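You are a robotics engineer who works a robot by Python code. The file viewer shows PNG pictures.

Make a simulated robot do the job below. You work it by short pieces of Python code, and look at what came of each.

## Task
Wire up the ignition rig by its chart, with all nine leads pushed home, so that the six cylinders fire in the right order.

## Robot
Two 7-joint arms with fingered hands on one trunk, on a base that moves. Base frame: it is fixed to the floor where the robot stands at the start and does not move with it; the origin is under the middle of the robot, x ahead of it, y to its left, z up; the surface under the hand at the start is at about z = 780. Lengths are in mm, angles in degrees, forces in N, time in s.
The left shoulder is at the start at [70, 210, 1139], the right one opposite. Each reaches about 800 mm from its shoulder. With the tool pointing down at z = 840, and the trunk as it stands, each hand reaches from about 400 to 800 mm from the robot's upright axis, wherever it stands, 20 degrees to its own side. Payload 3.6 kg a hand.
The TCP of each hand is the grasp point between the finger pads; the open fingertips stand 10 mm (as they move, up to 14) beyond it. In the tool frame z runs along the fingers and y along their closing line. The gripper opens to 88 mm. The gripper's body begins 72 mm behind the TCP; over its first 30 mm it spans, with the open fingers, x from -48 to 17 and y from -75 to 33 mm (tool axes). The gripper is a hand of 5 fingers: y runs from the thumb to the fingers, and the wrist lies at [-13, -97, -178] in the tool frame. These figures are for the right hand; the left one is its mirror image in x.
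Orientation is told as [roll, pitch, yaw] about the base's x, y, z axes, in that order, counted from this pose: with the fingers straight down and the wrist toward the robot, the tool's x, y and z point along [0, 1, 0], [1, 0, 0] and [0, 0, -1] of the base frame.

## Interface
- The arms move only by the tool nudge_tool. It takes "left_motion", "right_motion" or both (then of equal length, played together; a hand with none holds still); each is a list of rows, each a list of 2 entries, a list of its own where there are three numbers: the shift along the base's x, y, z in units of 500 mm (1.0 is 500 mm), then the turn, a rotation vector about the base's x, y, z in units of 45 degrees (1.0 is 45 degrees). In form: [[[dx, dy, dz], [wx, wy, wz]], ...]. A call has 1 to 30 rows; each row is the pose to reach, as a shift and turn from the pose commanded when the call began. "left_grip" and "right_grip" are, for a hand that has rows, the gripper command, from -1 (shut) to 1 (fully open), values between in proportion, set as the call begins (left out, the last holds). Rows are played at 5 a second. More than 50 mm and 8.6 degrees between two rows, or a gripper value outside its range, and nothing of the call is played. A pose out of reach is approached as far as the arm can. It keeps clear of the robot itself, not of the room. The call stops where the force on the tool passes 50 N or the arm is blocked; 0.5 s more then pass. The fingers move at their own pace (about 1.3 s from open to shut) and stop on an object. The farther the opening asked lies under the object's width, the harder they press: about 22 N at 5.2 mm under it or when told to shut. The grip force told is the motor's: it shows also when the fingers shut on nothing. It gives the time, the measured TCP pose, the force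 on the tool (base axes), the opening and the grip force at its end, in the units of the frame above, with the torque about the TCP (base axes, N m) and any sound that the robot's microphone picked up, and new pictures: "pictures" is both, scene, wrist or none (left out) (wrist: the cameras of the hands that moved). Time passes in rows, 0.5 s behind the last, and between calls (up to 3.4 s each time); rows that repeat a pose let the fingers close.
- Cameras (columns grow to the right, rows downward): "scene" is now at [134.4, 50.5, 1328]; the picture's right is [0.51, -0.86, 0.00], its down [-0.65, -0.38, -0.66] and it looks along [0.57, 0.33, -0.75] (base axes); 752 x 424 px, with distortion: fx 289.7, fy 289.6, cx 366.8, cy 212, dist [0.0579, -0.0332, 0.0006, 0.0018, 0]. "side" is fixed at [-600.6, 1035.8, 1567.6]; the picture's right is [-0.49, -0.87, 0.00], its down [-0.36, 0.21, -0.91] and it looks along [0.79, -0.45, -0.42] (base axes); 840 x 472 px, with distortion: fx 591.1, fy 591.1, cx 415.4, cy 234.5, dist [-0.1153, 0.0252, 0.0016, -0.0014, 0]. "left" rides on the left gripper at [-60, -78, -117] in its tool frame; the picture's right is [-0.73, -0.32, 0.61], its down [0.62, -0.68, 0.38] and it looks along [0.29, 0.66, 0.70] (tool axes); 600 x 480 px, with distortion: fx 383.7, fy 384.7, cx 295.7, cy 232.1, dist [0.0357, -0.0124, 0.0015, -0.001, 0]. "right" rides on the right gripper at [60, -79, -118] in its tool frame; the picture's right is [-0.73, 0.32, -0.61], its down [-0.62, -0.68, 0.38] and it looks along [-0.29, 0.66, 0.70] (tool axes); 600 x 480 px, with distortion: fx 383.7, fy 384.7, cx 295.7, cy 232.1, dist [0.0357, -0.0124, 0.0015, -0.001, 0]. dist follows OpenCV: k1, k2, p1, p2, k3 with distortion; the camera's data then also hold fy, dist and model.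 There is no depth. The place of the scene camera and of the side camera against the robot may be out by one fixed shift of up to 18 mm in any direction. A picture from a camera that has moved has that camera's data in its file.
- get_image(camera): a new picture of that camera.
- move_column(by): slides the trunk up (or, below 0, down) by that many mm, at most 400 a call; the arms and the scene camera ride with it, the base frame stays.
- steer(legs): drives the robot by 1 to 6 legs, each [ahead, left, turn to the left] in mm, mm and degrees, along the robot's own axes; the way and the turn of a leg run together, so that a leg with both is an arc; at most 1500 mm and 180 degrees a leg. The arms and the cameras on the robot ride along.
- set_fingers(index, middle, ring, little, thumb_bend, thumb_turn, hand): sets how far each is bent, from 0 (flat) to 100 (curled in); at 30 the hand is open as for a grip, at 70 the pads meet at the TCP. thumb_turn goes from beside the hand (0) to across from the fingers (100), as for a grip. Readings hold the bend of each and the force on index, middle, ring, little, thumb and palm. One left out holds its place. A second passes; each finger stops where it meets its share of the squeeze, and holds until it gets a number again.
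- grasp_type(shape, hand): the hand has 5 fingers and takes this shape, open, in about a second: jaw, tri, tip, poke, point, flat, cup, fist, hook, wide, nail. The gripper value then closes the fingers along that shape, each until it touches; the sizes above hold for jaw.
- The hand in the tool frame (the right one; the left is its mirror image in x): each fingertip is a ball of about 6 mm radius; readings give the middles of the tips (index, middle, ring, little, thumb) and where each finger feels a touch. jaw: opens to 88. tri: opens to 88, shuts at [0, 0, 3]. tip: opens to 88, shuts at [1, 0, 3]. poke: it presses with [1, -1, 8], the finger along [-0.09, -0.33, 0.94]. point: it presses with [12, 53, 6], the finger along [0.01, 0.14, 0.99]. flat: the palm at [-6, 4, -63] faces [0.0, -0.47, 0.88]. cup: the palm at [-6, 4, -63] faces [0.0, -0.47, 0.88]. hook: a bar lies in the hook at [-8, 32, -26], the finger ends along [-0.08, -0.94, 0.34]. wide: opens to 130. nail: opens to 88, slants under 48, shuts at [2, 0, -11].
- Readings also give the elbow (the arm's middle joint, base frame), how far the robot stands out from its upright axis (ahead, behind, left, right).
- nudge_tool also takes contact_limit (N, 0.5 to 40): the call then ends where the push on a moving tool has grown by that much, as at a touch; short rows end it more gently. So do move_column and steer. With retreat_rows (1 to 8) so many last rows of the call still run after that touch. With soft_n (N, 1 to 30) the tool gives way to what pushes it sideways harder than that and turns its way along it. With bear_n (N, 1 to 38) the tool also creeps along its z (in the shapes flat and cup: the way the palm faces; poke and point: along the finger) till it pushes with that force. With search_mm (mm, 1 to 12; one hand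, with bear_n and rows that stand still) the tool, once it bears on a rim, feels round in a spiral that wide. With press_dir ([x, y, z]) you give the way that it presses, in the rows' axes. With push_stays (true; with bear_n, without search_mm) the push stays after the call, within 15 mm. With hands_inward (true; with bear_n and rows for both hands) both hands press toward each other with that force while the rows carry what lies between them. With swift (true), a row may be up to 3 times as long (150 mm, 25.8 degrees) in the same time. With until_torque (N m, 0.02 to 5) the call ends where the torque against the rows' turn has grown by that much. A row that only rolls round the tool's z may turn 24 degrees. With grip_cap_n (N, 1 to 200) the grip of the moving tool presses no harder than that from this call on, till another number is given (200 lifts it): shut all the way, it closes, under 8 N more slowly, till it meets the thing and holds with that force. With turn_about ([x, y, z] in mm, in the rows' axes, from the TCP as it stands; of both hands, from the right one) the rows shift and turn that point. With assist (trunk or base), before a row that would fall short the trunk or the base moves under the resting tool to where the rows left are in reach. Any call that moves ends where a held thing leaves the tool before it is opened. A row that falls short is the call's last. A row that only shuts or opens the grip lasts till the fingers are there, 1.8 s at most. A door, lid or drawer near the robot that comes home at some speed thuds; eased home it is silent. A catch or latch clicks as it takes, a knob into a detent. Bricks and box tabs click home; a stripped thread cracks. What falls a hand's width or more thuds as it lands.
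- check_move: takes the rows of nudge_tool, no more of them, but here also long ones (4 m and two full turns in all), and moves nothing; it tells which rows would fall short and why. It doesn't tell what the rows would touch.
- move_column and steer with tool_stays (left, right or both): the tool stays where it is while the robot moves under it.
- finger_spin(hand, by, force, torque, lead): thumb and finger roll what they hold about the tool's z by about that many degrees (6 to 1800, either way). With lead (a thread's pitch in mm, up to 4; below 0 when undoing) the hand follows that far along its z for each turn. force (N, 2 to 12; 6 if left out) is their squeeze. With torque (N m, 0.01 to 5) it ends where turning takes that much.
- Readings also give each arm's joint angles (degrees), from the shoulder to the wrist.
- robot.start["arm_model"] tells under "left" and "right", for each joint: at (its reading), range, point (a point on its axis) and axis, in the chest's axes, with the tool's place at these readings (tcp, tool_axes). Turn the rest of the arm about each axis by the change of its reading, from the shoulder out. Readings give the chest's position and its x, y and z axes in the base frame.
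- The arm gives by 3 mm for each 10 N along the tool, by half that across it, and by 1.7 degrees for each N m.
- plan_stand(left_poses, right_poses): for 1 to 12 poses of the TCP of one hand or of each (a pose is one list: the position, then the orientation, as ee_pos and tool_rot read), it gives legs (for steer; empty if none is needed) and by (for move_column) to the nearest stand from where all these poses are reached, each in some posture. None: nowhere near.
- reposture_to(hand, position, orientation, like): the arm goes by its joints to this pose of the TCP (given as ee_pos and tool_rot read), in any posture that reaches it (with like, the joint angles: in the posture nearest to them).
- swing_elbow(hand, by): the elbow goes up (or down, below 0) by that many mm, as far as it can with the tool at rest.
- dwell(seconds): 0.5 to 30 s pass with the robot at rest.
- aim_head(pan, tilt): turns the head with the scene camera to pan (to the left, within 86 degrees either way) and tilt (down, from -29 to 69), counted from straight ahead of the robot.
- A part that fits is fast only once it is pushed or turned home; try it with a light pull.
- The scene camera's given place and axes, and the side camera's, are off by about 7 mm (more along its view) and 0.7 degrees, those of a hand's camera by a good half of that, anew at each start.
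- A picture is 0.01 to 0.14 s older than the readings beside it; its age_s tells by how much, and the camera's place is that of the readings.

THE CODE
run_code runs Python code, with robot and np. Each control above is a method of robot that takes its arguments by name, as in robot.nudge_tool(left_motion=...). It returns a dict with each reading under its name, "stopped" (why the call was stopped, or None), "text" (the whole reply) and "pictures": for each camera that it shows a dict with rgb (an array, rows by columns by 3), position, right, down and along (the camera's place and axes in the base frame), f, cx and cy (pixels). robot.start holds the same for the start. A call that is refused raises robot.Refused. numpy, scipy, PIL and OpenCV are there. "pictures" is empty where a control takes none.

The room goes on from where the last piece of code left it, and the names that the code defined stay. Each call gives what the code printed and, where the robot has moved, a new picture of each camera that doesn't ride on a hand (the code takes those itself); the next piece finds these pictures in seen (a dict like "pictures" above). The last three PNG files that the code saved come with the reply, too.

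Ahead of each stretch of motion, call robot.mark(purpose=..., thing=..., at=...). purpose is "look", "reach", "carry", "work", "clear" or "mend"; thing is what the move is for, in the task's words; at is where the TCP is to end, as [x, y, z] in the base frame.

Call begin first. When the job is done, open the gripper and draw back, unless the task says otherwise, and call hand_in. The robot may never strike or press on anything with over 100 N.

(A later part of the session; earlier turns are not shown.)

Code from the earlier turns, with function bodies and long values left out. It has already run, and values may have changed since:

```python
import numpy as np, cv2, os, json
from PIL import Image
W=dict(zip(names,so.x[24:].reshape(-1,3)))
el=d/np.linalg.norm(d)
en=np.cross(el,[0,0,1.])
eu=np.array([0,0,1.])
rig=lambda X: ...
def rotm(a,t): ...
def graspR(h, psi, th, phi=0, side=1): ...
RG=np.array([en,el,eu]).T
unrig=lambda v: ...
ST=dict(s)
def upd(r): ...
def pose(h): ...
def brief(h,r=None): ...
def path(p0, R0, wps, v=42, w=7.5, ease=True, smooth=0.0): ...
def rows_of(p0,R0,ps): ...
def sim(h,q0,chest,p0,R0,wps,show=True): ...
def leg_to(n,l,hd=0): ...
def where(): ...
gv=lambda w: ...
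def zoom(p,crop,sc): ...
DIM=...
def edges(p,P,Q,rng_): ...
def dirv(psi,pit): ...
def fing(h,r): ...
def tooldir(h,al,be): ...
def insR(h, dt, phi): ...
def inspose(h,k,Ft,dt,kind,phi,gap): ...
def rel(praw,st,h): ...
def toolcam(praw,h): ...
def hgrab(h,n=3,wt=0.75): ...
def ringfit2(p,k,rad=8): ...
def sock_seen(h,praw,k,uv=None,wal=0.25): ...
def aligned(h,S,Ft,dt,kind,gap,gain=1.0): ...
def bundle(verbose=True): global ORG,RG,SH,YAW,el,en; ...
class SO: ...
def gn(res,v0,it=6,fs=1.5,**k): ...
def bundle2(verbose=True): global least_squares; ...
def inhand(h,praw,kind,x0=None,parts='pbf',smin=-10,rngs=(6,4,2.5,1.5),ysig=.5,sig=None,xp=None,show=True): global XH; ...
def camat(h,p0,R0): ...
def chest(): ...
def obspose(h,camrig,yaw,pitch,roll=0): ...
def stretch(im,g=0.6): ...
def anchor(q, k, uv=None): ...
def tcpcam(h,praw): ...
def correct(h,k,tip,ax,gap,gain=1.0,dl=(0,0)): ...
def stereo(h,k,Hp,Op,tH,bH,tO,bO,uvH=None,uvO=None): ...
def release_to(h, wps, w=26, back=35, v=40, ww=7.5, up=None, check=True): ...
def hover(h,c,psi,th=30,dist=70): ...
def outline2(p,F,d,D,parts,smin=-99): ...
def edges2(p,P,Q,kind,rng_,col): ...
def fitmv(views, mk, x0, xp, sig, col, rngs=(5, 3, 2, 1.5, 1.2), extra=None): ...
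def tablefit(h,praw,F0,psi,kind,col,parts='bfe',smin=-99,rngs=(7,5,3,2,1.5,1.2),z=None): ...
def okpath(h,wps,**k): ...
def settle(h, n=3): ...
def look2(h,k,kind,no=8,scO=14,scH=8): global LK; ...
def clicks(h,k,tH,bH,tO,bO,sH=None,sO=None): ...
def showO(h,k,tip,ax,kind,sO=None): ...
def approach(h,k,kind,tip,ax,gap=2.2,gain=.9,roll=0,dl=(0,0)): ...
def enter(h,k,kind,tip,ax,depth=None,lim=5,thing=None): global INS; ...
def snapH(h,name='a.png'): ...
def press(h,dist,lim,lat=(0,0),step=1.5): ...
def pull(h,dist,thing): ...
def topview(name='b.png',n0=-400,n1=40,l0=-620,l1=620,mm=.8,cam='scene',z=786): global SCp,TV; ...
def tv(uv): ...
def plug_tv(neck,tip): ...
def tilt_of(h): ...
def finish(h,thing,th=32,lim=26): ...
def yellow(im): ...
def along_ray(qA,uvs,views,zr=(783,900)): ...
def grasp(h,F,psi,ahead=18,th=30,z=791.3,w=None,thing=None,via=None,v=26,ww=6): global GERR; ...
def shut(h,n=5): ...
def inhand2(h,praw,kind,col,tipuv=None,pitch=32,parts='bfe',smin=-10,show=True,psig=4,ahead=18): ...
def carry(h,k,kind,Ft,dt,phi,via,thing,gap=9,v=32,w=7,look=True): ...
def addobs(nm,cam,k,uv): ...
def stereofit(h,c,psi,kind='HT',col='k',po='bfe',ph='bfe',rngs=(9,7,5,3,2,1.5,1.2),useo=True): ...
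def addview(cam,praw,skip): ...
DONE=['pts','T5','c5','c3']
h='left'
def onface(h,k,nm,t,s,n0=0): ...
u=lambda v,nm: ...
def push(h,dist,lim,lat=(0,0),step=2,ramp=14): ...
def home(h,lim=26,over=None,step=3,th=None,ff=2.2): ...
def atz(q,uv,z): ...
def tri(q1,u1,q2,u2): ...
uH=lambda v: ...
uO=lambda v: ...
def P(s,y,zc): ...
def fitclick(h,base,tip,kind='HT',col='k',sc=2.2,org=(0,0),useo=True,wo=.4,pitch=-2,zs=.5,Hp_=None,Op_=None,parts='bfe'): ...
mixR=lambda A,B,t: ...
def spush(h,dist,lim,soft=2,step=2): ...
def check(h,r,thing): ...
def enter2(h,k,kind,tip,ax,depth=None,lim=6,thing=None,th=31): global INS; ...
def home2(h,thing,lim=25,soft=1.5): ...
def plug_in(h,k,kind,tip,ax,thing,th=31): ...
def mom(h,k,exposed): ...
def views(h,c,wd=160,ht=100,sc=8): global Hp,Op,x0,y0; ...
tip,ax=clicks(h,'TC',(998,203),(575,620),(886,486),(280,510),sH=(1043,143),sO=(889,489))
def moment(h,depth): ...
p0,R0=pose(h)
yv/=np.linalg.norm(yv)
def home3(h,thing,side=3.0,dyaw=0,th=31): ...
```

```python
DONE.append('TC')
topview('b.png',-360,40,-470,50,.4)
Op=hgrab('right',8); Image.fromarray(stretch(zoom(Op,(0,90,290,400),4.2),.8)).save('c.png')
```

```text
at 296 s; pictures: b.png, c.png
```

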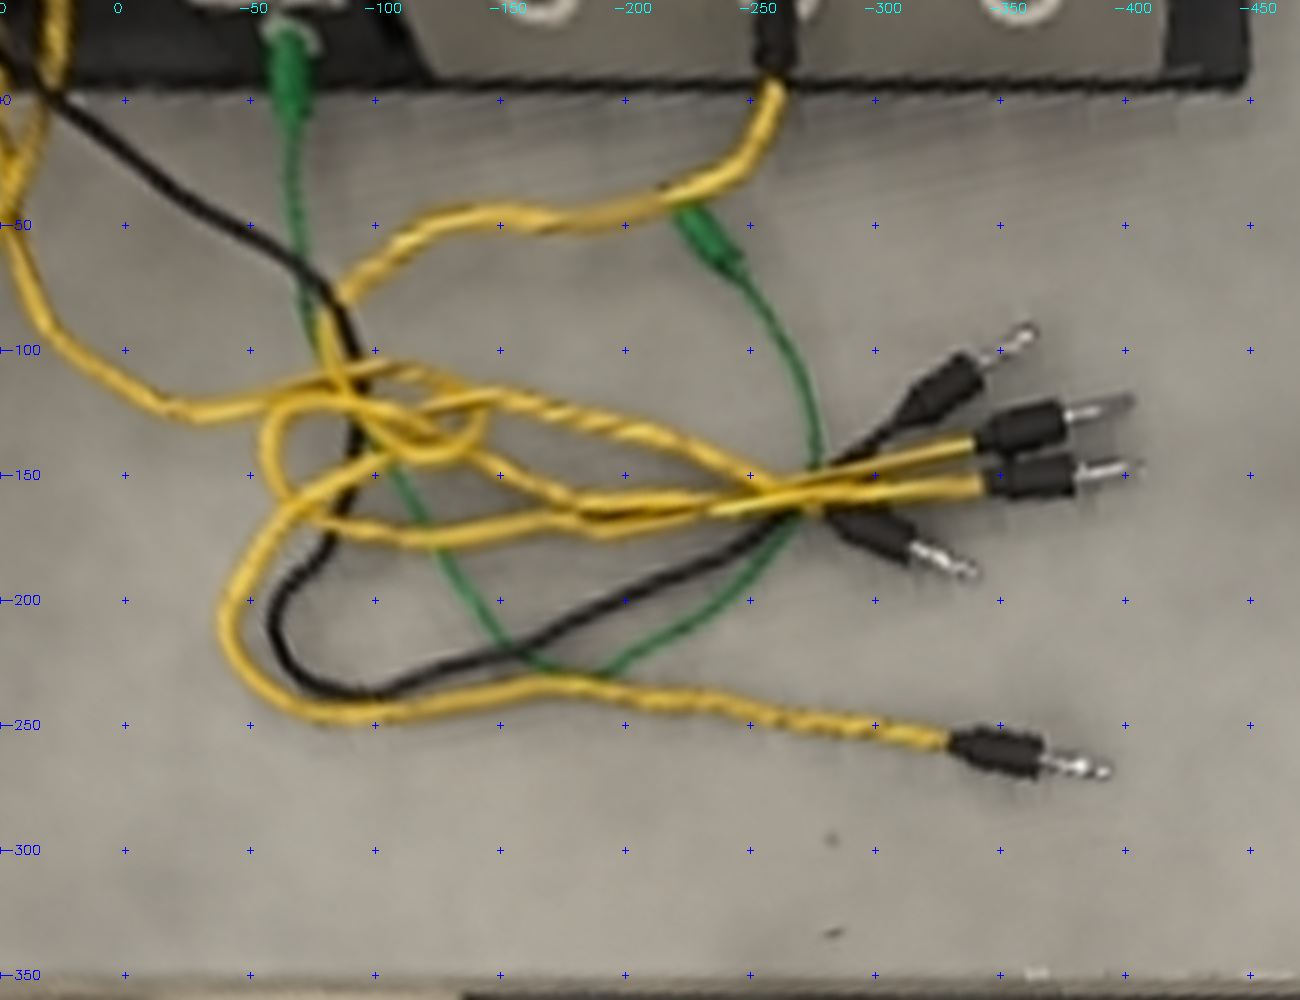

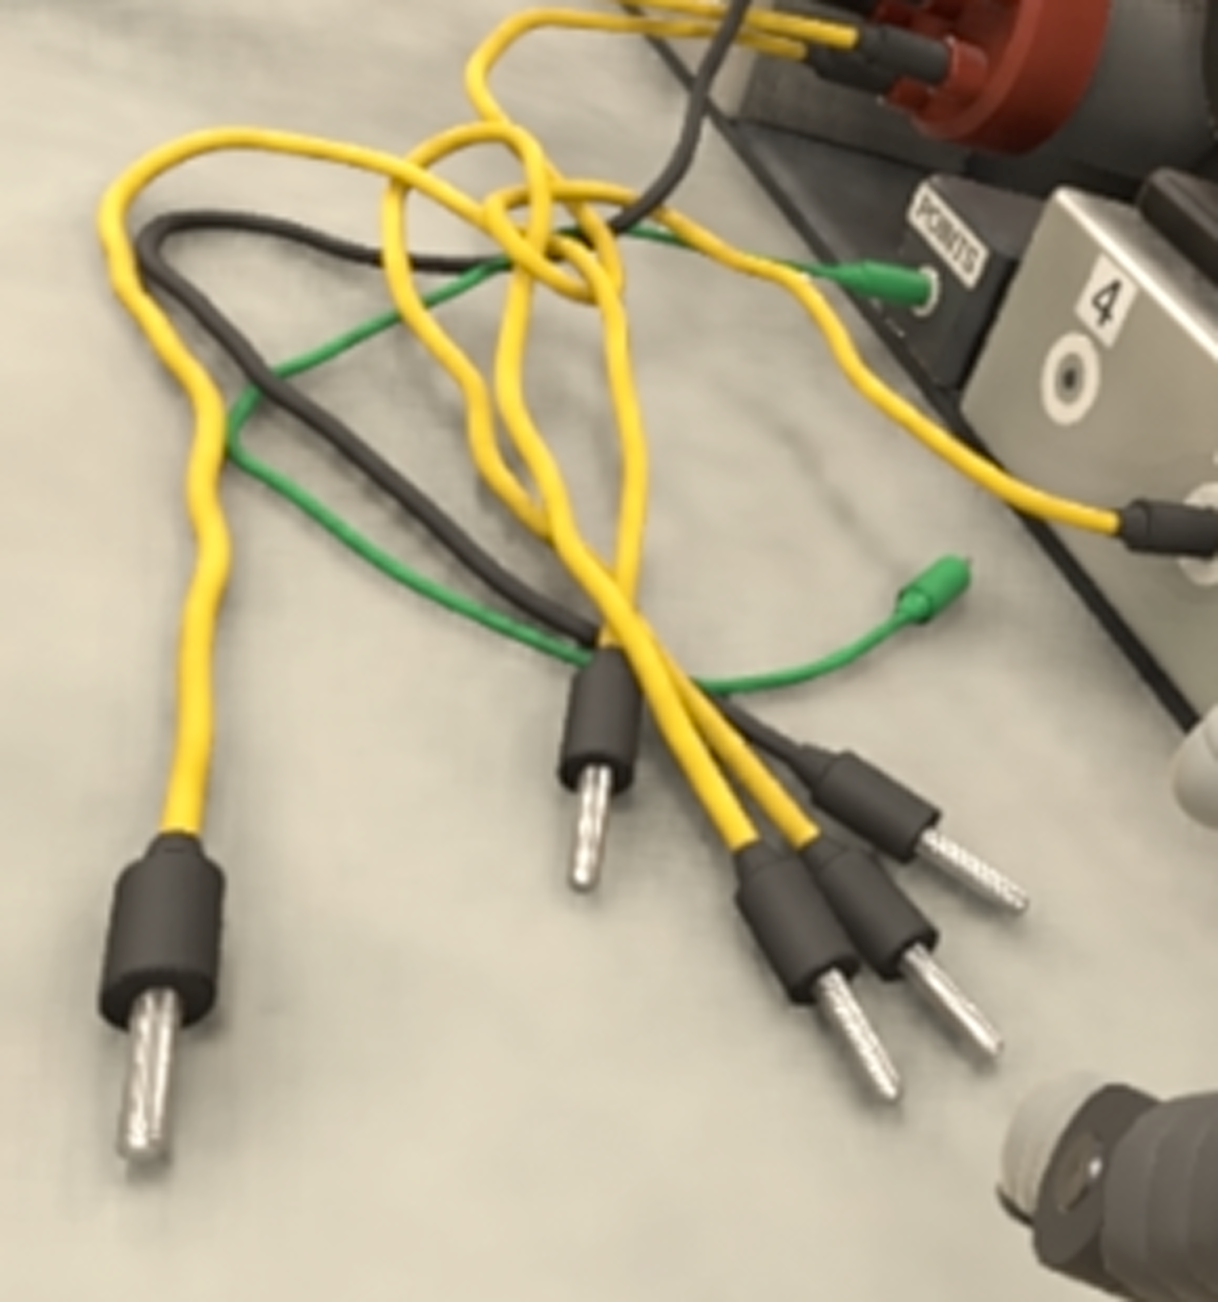

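```python
c,psi=plug_tv((985,483),(1142,466))
cp_,cR_=chest(); sh=-92*el; CH=(cp_+sh,cR_)
ph,Rh=hover(h,c+22*dirv(psi,0),psi,th=28,dist=66)
p0,R0=pose(h)
wps=[(p0-R0[:,2]*35-60*en-30*el+10*eu,mixR(R0,Rh,.2)),(ph-sh+[0,0,50]+40*el,mixR(R0,Rh,.9)),(ph-sh+[0,0,25],Rh)]
q=sim(h,ST['left_joint angles'],(cp_,cR_),p0,R0,wps)
Ft0=np.array([-17.5,0,14.]); 
def ins(k,phi,tilt=31,gap=9):
    R=insR(h,tooldir(h,tilt,-3),phi); return W[k]-(gap+50)*en-R@np.array([0,0,4.]),R
G=(unrig([-150,-358,791]),graspR(h,psi,28))
for k,phi in (('c4',15),('c6',35),('T4',10),('T6',12),('HT',20)):
    print(k); a=ins(k,phi); sim(h,q,CH,wps[-1][0]+sh,Rh,[G,(G[0]+[0,0,90],G[1]),a,(a[0]+48*en,a[1])])
```

```text
plug rig [-150.8 -365.9  788. ] psi rig -84 len 63
[-98.7 -24.2 947. ] err 0.0 worst 0.0 margin 10 [ 41.  61. -59. 101.  26. -71. 136.] elbow [ 192.  465. -116.]
[-151.8 -224.9  896.3] err 0.0 worst 0.0 margin 34 [ 24.  49. -50. 108.  25. -47.  79.] elbow [ 175.  425. -191.]
[-151.8 -264.9  871.3] err 0.0 worst 0.0 margin 37 [ 25.  43. -53. 103.  24. -44.  73.] elbow [ 188.  400. -209.]
c4
[-150. -358.  791.] err 0.0 worst 0.0 margin 48 [ 21.  35. -53.  87.  20. -33.  68.] elbow [ 180.  367. -239.]
[-150. -358.  881.] err 0.0 worst 0.0 margin 34 [ 24.  42. -50. 104.  25. -47.  70.] elbow [ 185.  396. -214.]
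[ -61.1 -179.   841.5] err 0.0 worst 0.0 margin 12 [ 23.  -4.  12.  75. -31. -69. 100.] elbow [ 213.  191. -271.]
[ -13.1 -179.   841.5] err 0.0 worst 0.0 margin 17 [ 33.  -3.  12.  58. -33. -64. 104.] elbow [ 261.  199. -240.]
c6
[-150. -358.  791.] err 0.0 worst 0.0 margin 48 [ 21.  35. -53.  87.  20. -33.  68.] elbow [ 180.  367. -239.]
[-150. -358.  881.] err 0.0 worst 0.0 margin 34 [ 24.  42. -50. 104.  25. -47.  70.] elbow [ 185.  396. -214.]
[ -61. -358.  841.] err 0.0 worst 0.0 margin 4 [ 23.  -7.  -7.  74. -15. -77. 120.] elbow [ 213.  166. -268.]
[ -13. -358.  841.] err 0.0 worst 0.0 margin 10 [ 34.  -6.  -8.  57. -12. -71. 123.] elbow [ 263.  171. -236.]
T4
[-150. -358.  791.] err 0.0 worst 0.0 margin 48 [ 21.  35. -53.  87.  20. -33.  68.] elbow [ 180.  367. -239.]
[-150. -358.  881.] err 0.0 worst 0.0 margin 34 [ 24.  42. -50. 104.  25. -47.  70.] elbow [ 185.  396. -214.]
[-61.  -32.3 927.1] err 0.0 worst 0.0 margin 3 [ 29.  41. -23.  79.  12. -78. 118.] elbow [ 209.  400. -195.]
[-13.  -32.3 927.1] err 0.0 worst 0.0 margin 8 [ 39.  33. -23.  63.   7. -73. 112.] elbow [ 256.  365. -187.]
T6
[-150. -358.  791.] err 0.0 worst 0.0 margin 48 [ 21.  35. -53.  87.  20. -33.  68.] elbow [ 180.  367. -239.]
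[-150. -358.  881.] err 0.0 worst 0.0 margin 34 [ 24.  42. -50. 104.  25. -47.  70.] elbow [ 185.  396. -214.]
[-61.1  33.5 927.1] err 0.0 worst 0.0 margin 13 [ 33.  48. -28.  70.  23. -68. 115.] elbow [ 208.  428. -164.]
[-13.1  33.5 927.1] err 0.0 worst 0.0 margin 18 [ 46.  40. -31.  51.  20. -63. 109.] elbow [ 261.  394. -152.]
HT
[-150. -358.  791.] err 0.0 worst 0.0 margin 48 [ 21.  35. -53.  87.  20. -33.  68.] elbow [ 180.  367. -239.]
[-150. -358.  881.] err 0.0 worst 0.0 margin 34 [ 24.  42. -50. 104.  25. -47.  70.] elbow [ 185.  396. -214.]
[ -61.  -203.7  955.1] err 4.3 worst 6.7 margin 0 [ 64.  47. -80.  92.  41. -81. 158.] elbow [279. 412. -95.]
[ -13.  -203.7  955.1] err 0.0 worst 0.0 margin 4 [ 68.  40. -82.  77.  43. -77. 153.] elbow [306. 382. -90.]
at 296 s; pictures: none, as the robot has not moved
```

```python
robot.mark(purpose='reach',thing='plug of the yellow lead for cylinder 4',at=ph.tolist())
wps=[(p0-R0[:,2]*35-60*en-30*el+10*eu,mixR(R0,Rh,.2)),(ph-sh+[0,0,60]+45*el,mixR(R0,Rh,.9)),(ph-sh+[0,0,12],Rh)]
r=release_to(h,wps,w=24)
if r:
    r=upd(robot.steer(legs=[leg_to(-665,-473,0)])); print(r['stopped']); where(); brief(h); print(rig(pose(h)[0]),rig(ph))
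    views(h,c,200,150,5.5)
```

```text
t 301.2 stop None | left [558.0, 99.0, 856.6] [-27.8, 0.4, 17.7] F [0.0, -1.1, 0.0] T [0.0, 0.01, 0.03] w 26.4 g 0.1 q [  72.   44. -118.  101.    5.  -34.  131.]
None
robot rig [-664.4 -473.6 1276.4] hd -0.3
t 302.8 stop None | left [578.8, 9.7, 856.6] [-27.8, 0.3, 17.8] F [-0.1, -0.6, 0.9] T [-0.02, 0.0, 0.0] w 26.4 g 0.0 q [  72.   44. -118.  101.    5.  -34.  131.]
[-152.3 -358.3  856.6] [-151.8 -356.9  846.3]
at 303 s; pictures: scene, side, a.png, b.png
```

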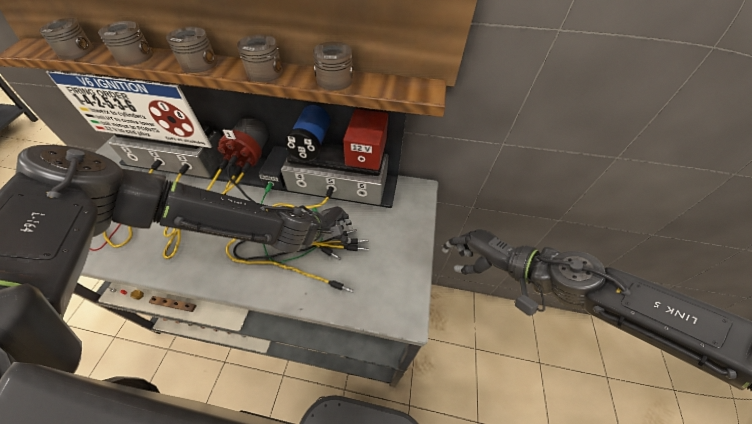

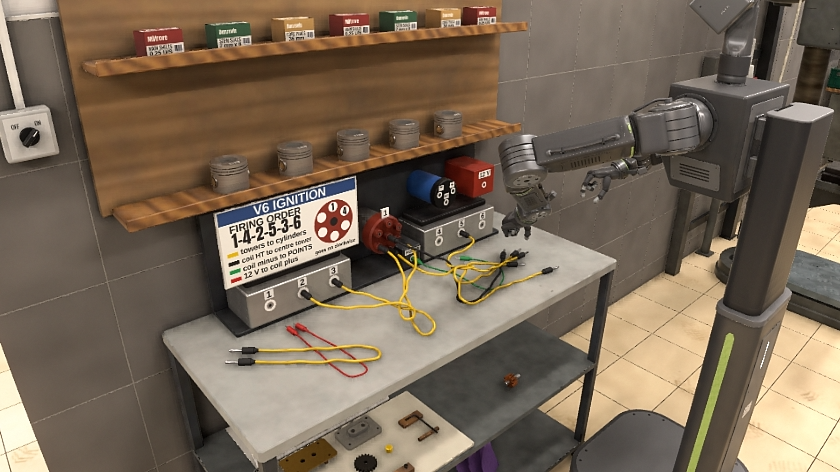

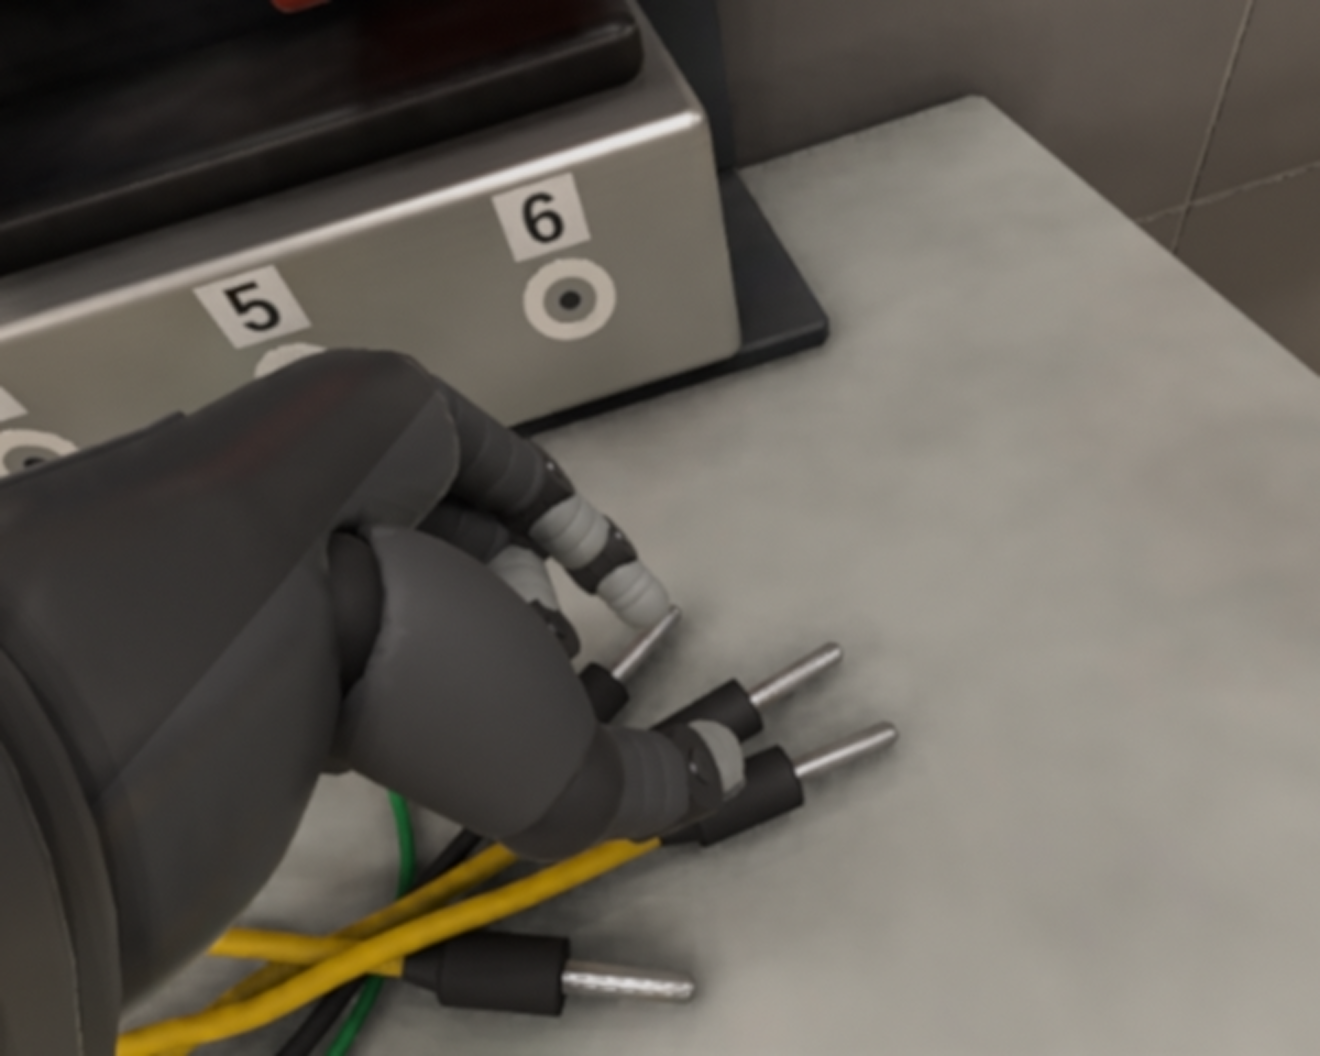

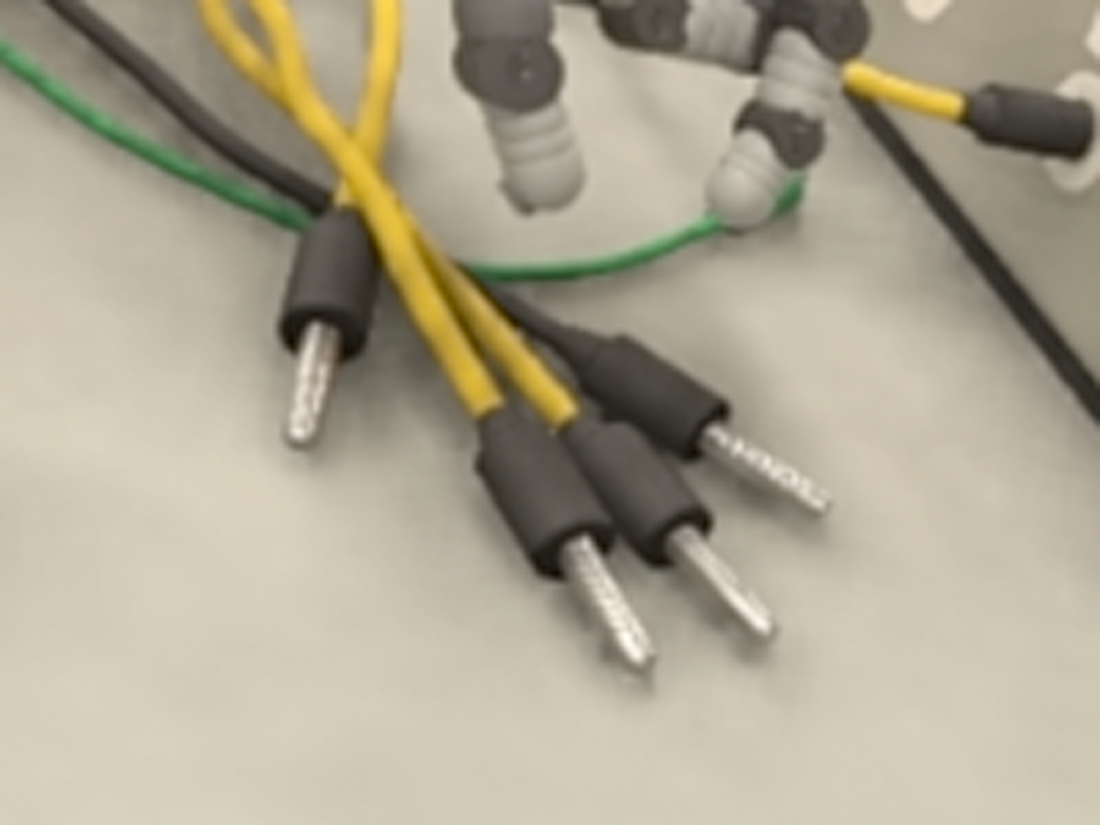

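```python
xd=fitclick(h,(752,702),(842,649),pitch=-3,wo=.6,zs=.3); xk=fitclick(h,(615,678),(680,610),pitch=-2,wo=.6,zs=.3); xb=fitclick(h,(566,976),(695,989),pitch=-5,wo=.6,zs=.3)
xc=fitclick(h,(797,772),(898,730),pitch=-4,wo=.6,zs=.3)
F,psi=xc[:3],xc[3]; d=dirv(psi,0); yv=np.cross([0,0,1.],d)
for nm,x in (('d',xd),('k',xk),('b',xb)):
    print(nm,[np.round([(x[:3]+s*dirv(x[3],x[4])-F)@d,(x[:3]+s*dirv(x[3],x[4])-F)@yv],1).tolist() for s in (30,0,-27.5,-40)])
```

```text
plug front [-128.9 -374.4  787.3] psi rig -74.4 pitch -0.2 rms 0.16
plug front [-109.5 -339.3  787.3] psi rig -54.4 pitch 0.7 rms 0.18
plug front [-179.2 -314.2  787.4] psi rig -109.3 pitch -1.9 rms 0.25
plug front [-150.7 -378.8  787.4] psi rig -83.2 pitch -4.4 rms 0.19
d [[27.8, 26.7], [-1.8, 22.1], [-29.0, 17.9], [-41.3, 16.0]]
k [[-8.1, 60.0], [-34.4, 45.6], [-58.5, 32.4], [-69.4, 26.4]]
b [[-40.6, -33.9], [-67.5, -20.7], [-92.2, -8.6], [-103.4, -3.1]]
at 303 s; pictures: a.png
```

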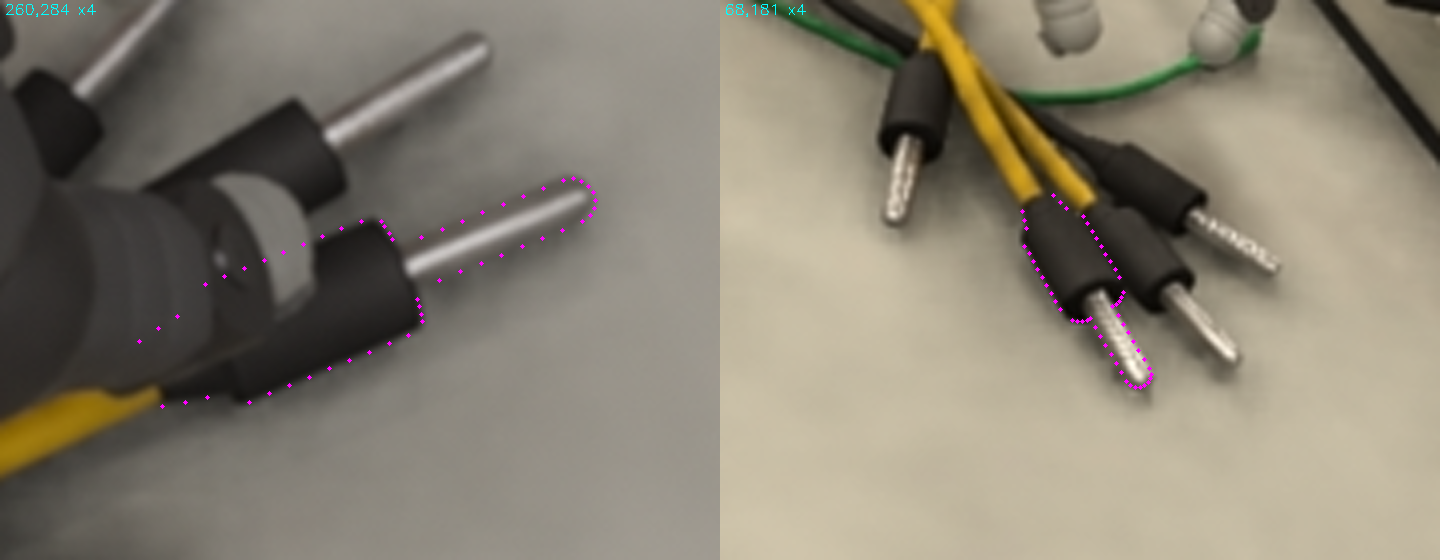

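```python
R=graspR(h,psi,28); yv=R[:,1]; p0,R0=pose(h)
ps=path(p0,R0,[(P(11,-11,815),R),(P(11,-11,802),R)],v=16,w=5,smooth=.5)+[(P(*a),R) for a in [(11,-11,795),(11,-10.5,790.5),(11,-6,789.6),(11,0,789.6),(11,6,789.6),(10,10.5,789.6),(8,8,789.6),(4,2,789.6),(-3,-1.5,789.6),(-10,-2.5,789.4),(-16,-2.5,789.2),(-19.5,-2,789),(-19.5,-2,789)]]
a={h+'_motion':rows_of(p0,R0,ps)}; print(len(ps),robot.check_move(**a)['text'][:22])
tg=P(-19.5,-2,789)
robot.mark(purpose='reach',thing='plug of the yellow lead for cylinder 4, brushing its neighbour aside',at=tg.tolist())
r=upd(robot.nudge_tool(**a,left_grip=gv(32),contact_limit=7)); brief(h); fing(h,r); print(tg-pose(h)[0])
views(h,c,200,150,5.5)
```

```text
19 every row is in reach

t 308.8 stop None | left [575.9, 10.7, 790.5] [-27.8, -0.1, 18.2] F [0.6, 0.4, -0.4] T [0.01, 0.0, 0.03] w 33.5 g 0.1 q [  61.   40. -114.   90.   -6.  -30.  136.]
tips [-0.2, 21.3, 2.0] [-0.6, -23.1, 1.9] ff [0.3, 0.0, 0.0, 0.1, 0.0, 0.1] touch None []
[-0.  -1.2  1.1]
at 309 s; pictures: scene, side, a.png, b.png
```

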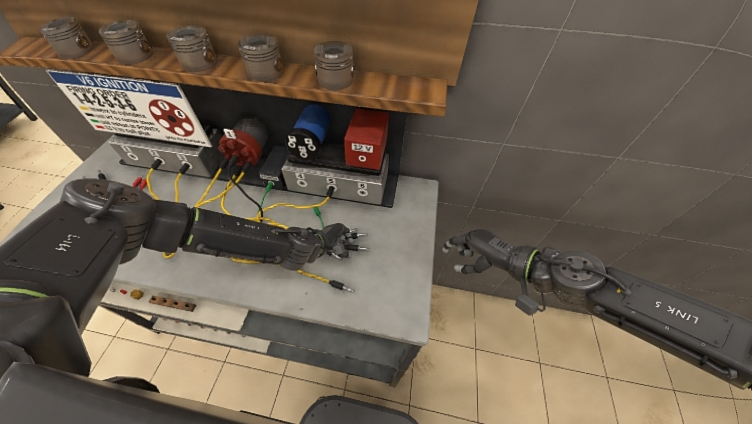

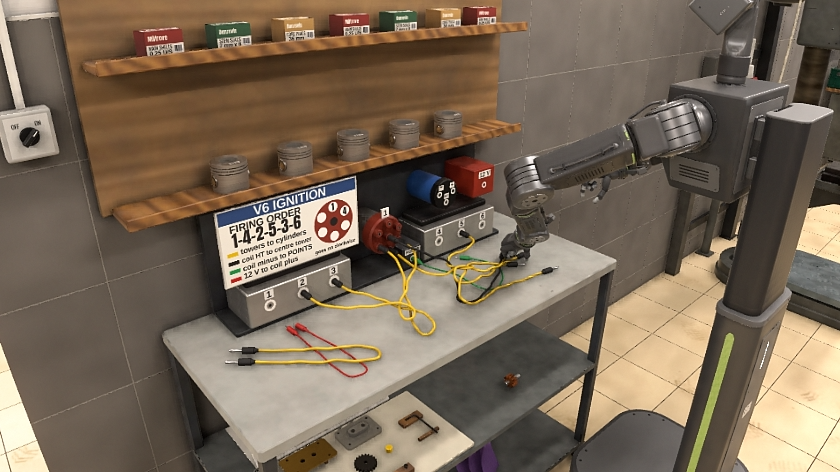

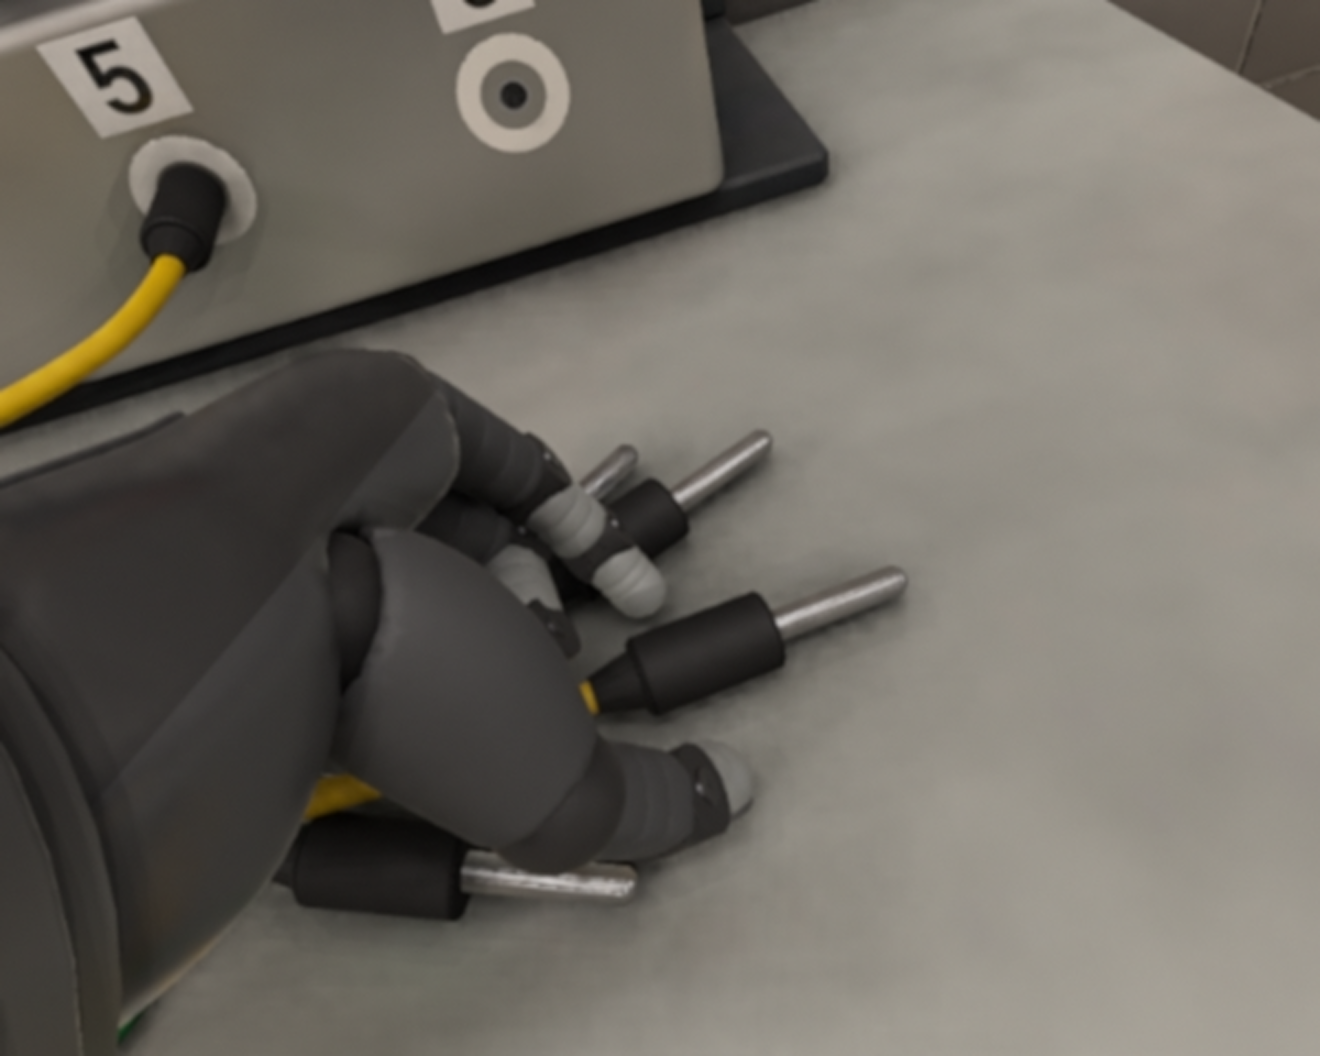

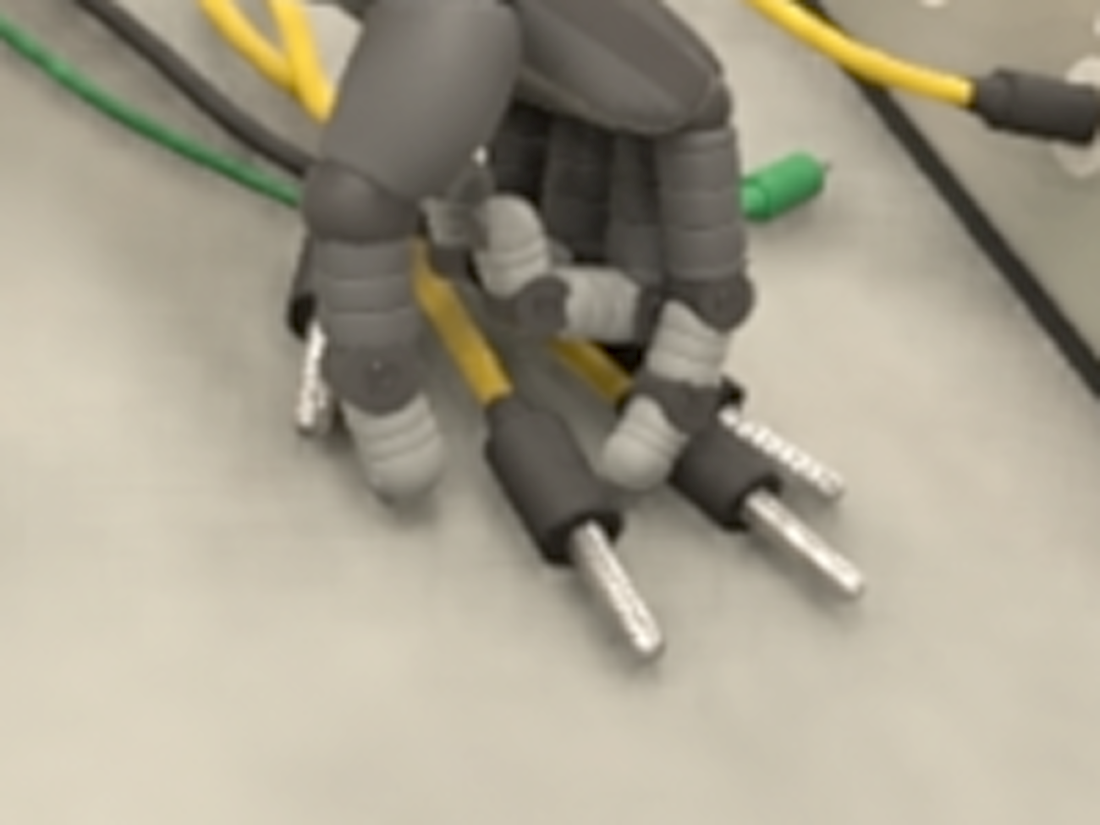

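```python
p0,R0=pose(h)
r=upd(robot.nudge_tool(left_motion=rows_of(p0,R0,[(p0+1*yv,R0)]+[(p0+2*yv,R0)]*4),left_grip=-1)); brief(h); fing(h,r)
Hp=settle(h); Ft,dt,im=inhand2(h,Hp,'HT','k',psig=2,ahead=20,pitch=32); Image.fromarray(im).save('c.png')
```

```text
t 311.4 stop None | left [575.5, 10.4, 790.5] [-27.8, 0.0, 18.2] F [-1.6, -0.1, 0.6] T [-0.03, 0.0, -0.04] w 9.7 g 22.4 q [  61.   40. -114.   89.   -6.  -30.  136.]
tips [-0.8, 11.1, 2.7] [1.1, -9.7, 1.5] ff [21.0, 0.0, 0.0, 0.0, 21.5, 0.0] touch [[0.2, 8.3, 2.7], None, None, None, [0.1, -7.2, 2.5]] []
in hand: ahead,y,up,pitch,yaw [20.6  1.1 -1.7 33.8 -4. ] score 23.5 rms 0.14 sd [0.2 0.5 0.7 1.6 1.2] tip [-41.5  -2.4  32.1]
at 311 s; pictures: scene, side, c.png
```

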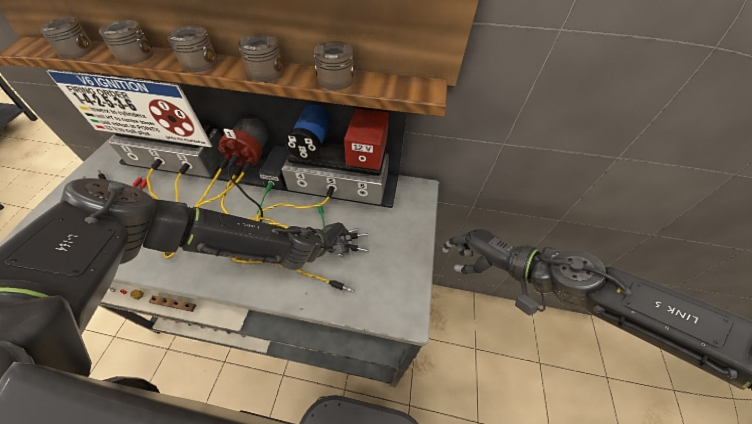

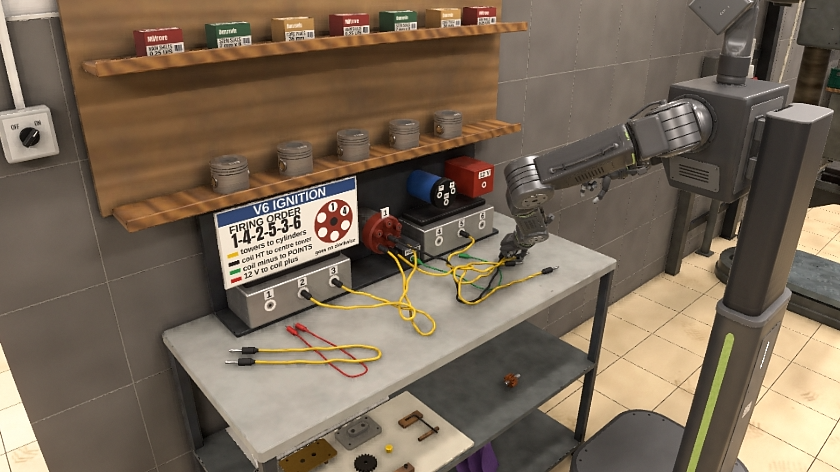

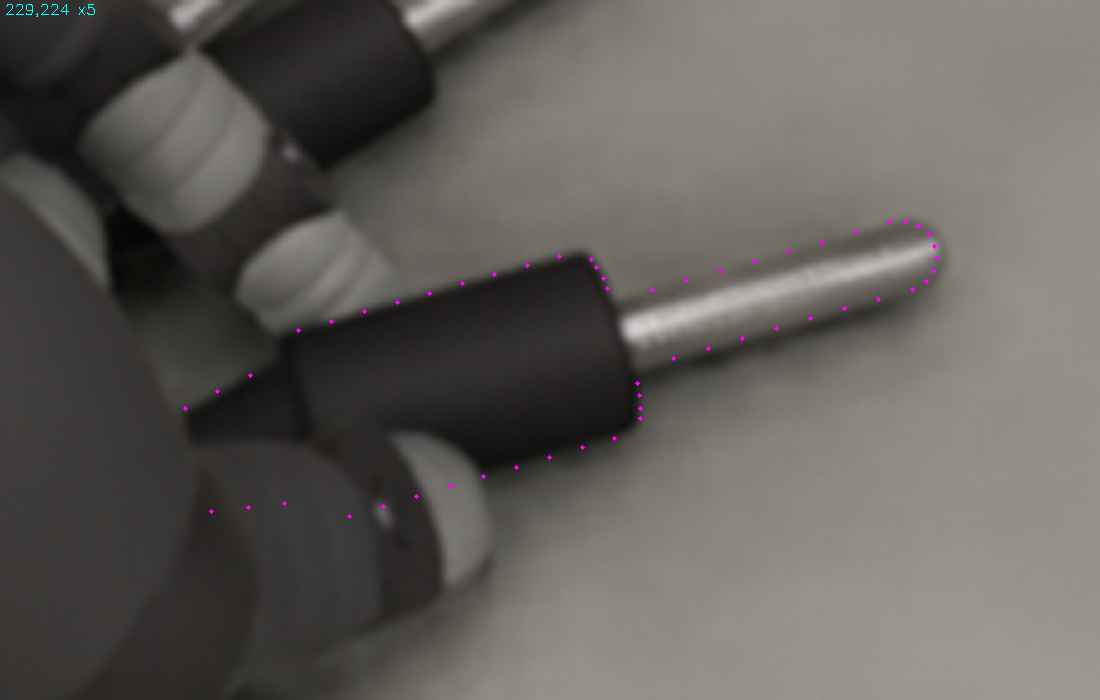

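```python
dt=tooldir(h,31,-2)
_=carry(h,'c4','HT',Ft,dt,16,lambda p0,R0,pp,Ri:[(p0+[0,0,35],mixR(R0,Ri,.05)),(unrig([-118,-305,870]),mixR(R0,Ri,.6)),(unrig([-92,-215,872]),Ri)],'yellow lead to cylinder 4',gap=11,v=28)
```

```text
t 315.3 stop None | left [631.6, 203.6, 844.1] [-30.5, 16.1, 103.8] F [0.4, 1.0, 0.2] T [-0.01, -0.01, 0.02] w 10.0 g 22.1 q [ 60.  41. -93.  77.  34. -67. 164.]
tips [-0.4, 11.7, 3.5] [-2.7, -9.8, 2.7] ff [20.4, 0.0, 0.0, 0.1, 20.6, 0.1] touch [[-1.1, 8.2, 3.0], None, None, None, [-2.1, -6.6, 2.0]] []
at 315 s; pictures: scene, side, H.png, O.png
```

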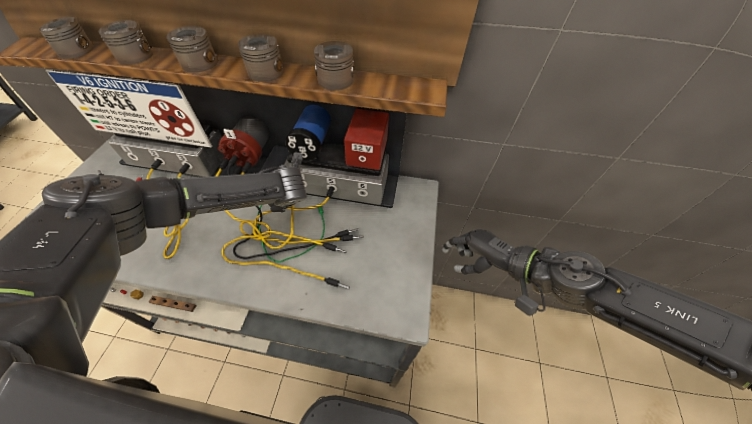

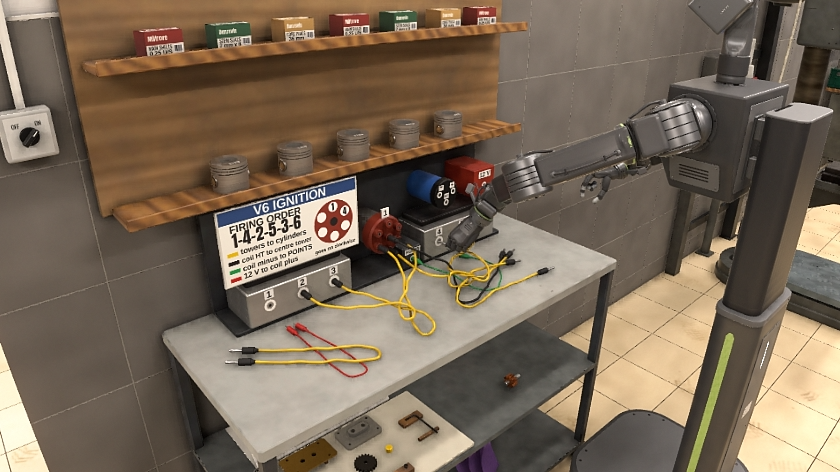

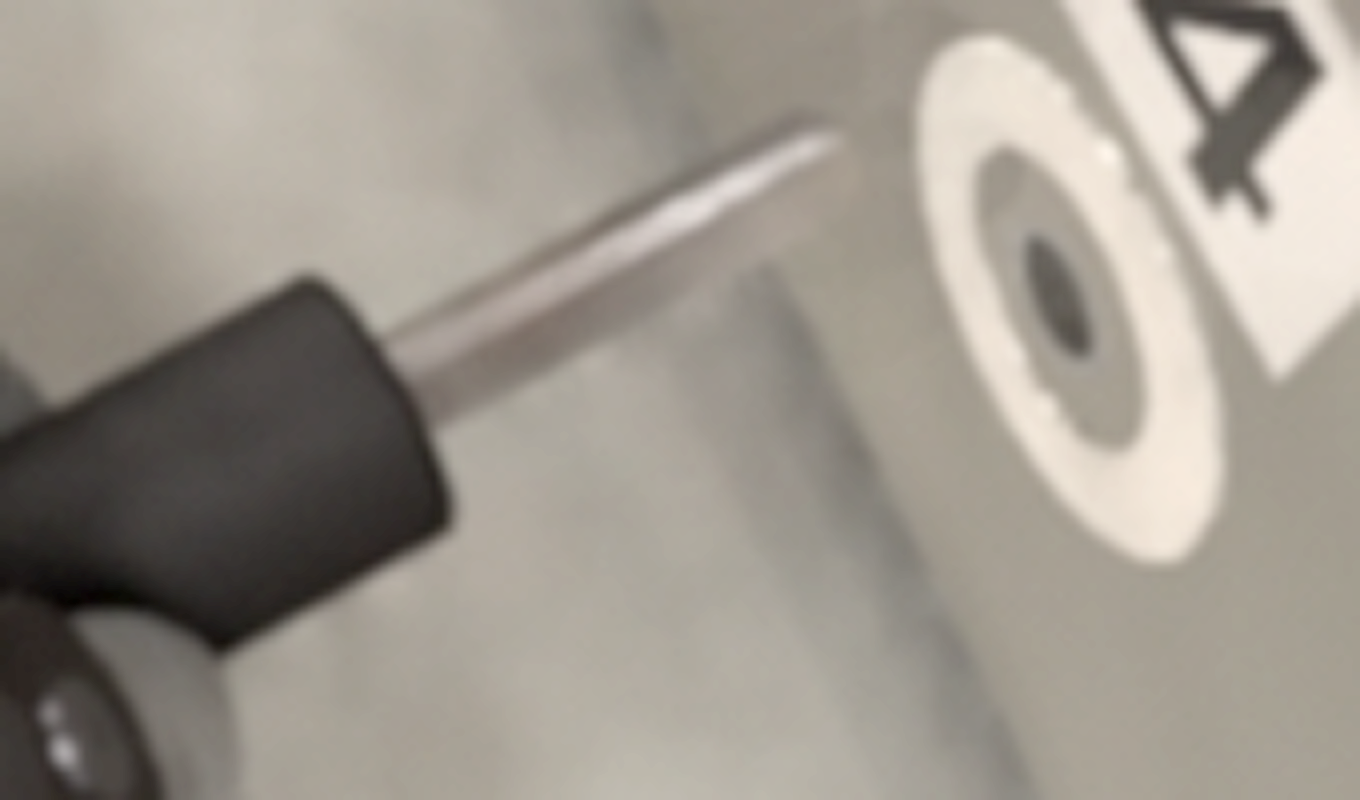

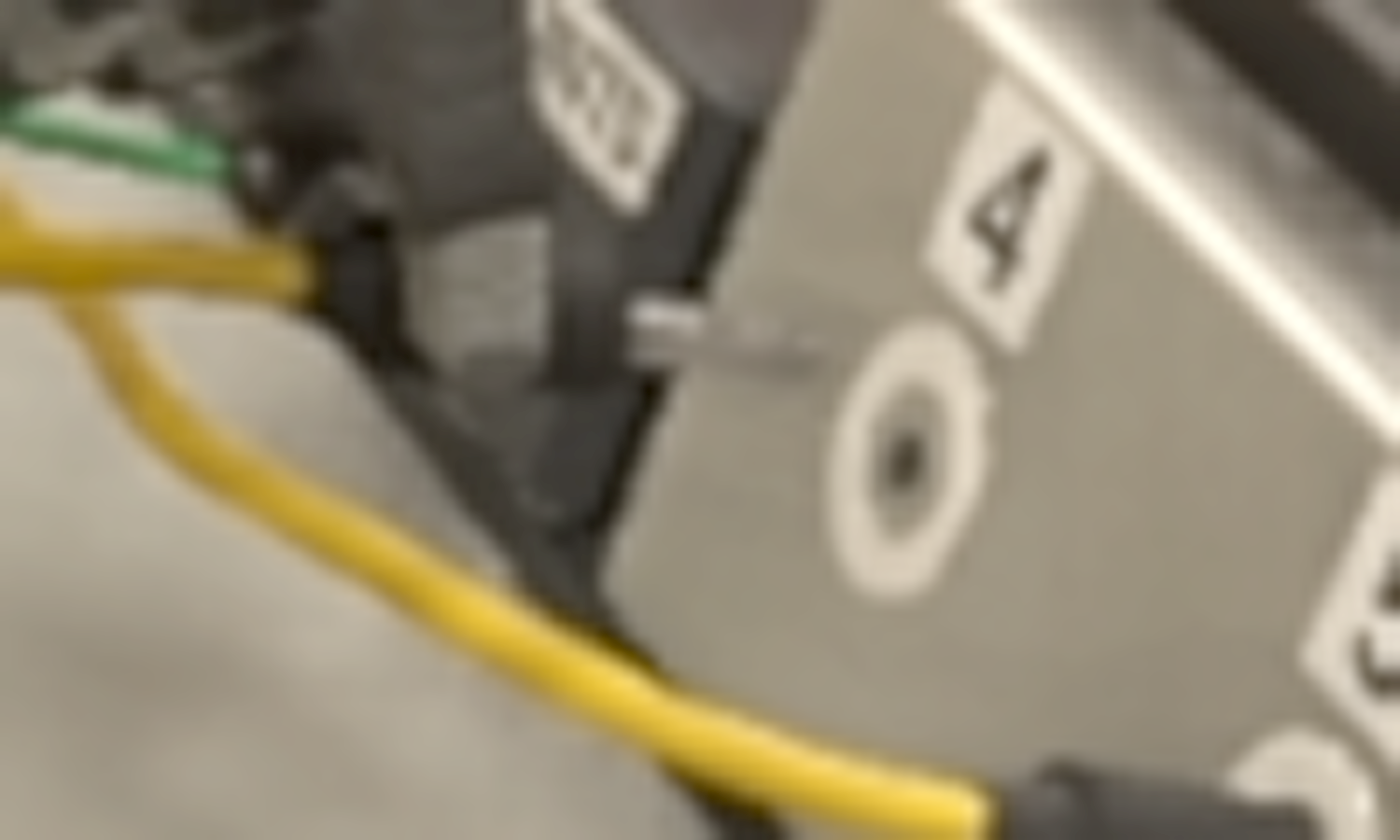

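```python
tip,ax=clicks(h,'c4',(853,140),(412,384),(835,356),(310,276),sH=(1059,297),sO=(906,461))
robot.mark(purpose='carry',thing='yellow lead to cylinder 4',at=(pose(h)[0]+W['c4']-3.2*en-tip).tolist())
_=approach(h,'c4','HT',tip,ax,gap=3.2,gain=0.4)
```

```text
anchor shifts [0.1 0.8 0.3] [-1.3  0.2 -1.6] | tip-socket [-8.5 10.4  5.8] axis l,z [9.7 1. ] obs px resid [-1.2 -0.2]
tool tip [-46.7   6.6  25.9] pitch 27.4 yaw 7.0
t 316.5 stop None | left [637.8, 197.8, 838.1] [-30.4, 16.0, 100.2] F [-0.3, 0.4, 0.2] T [0.0, -0.04, -0.01] w 9.9 g 21.7 q [ 60.  40. -93.  76.  34. -64. 161.]
tips [-0.4, 11.7, 3.5] [-1.6, -10.0, 2.0] ff [20.5, 0.0, 0.0, 0.1, 20.7, 0.1] touch [[-1.0, 7.6, 3.4], None, None, None, [-0.7, -6.8, 2.1]] []
tracking [ 0.1 -0.1 -0.6]
at 317 s; pictures: scene, side, H.png, O.png
```

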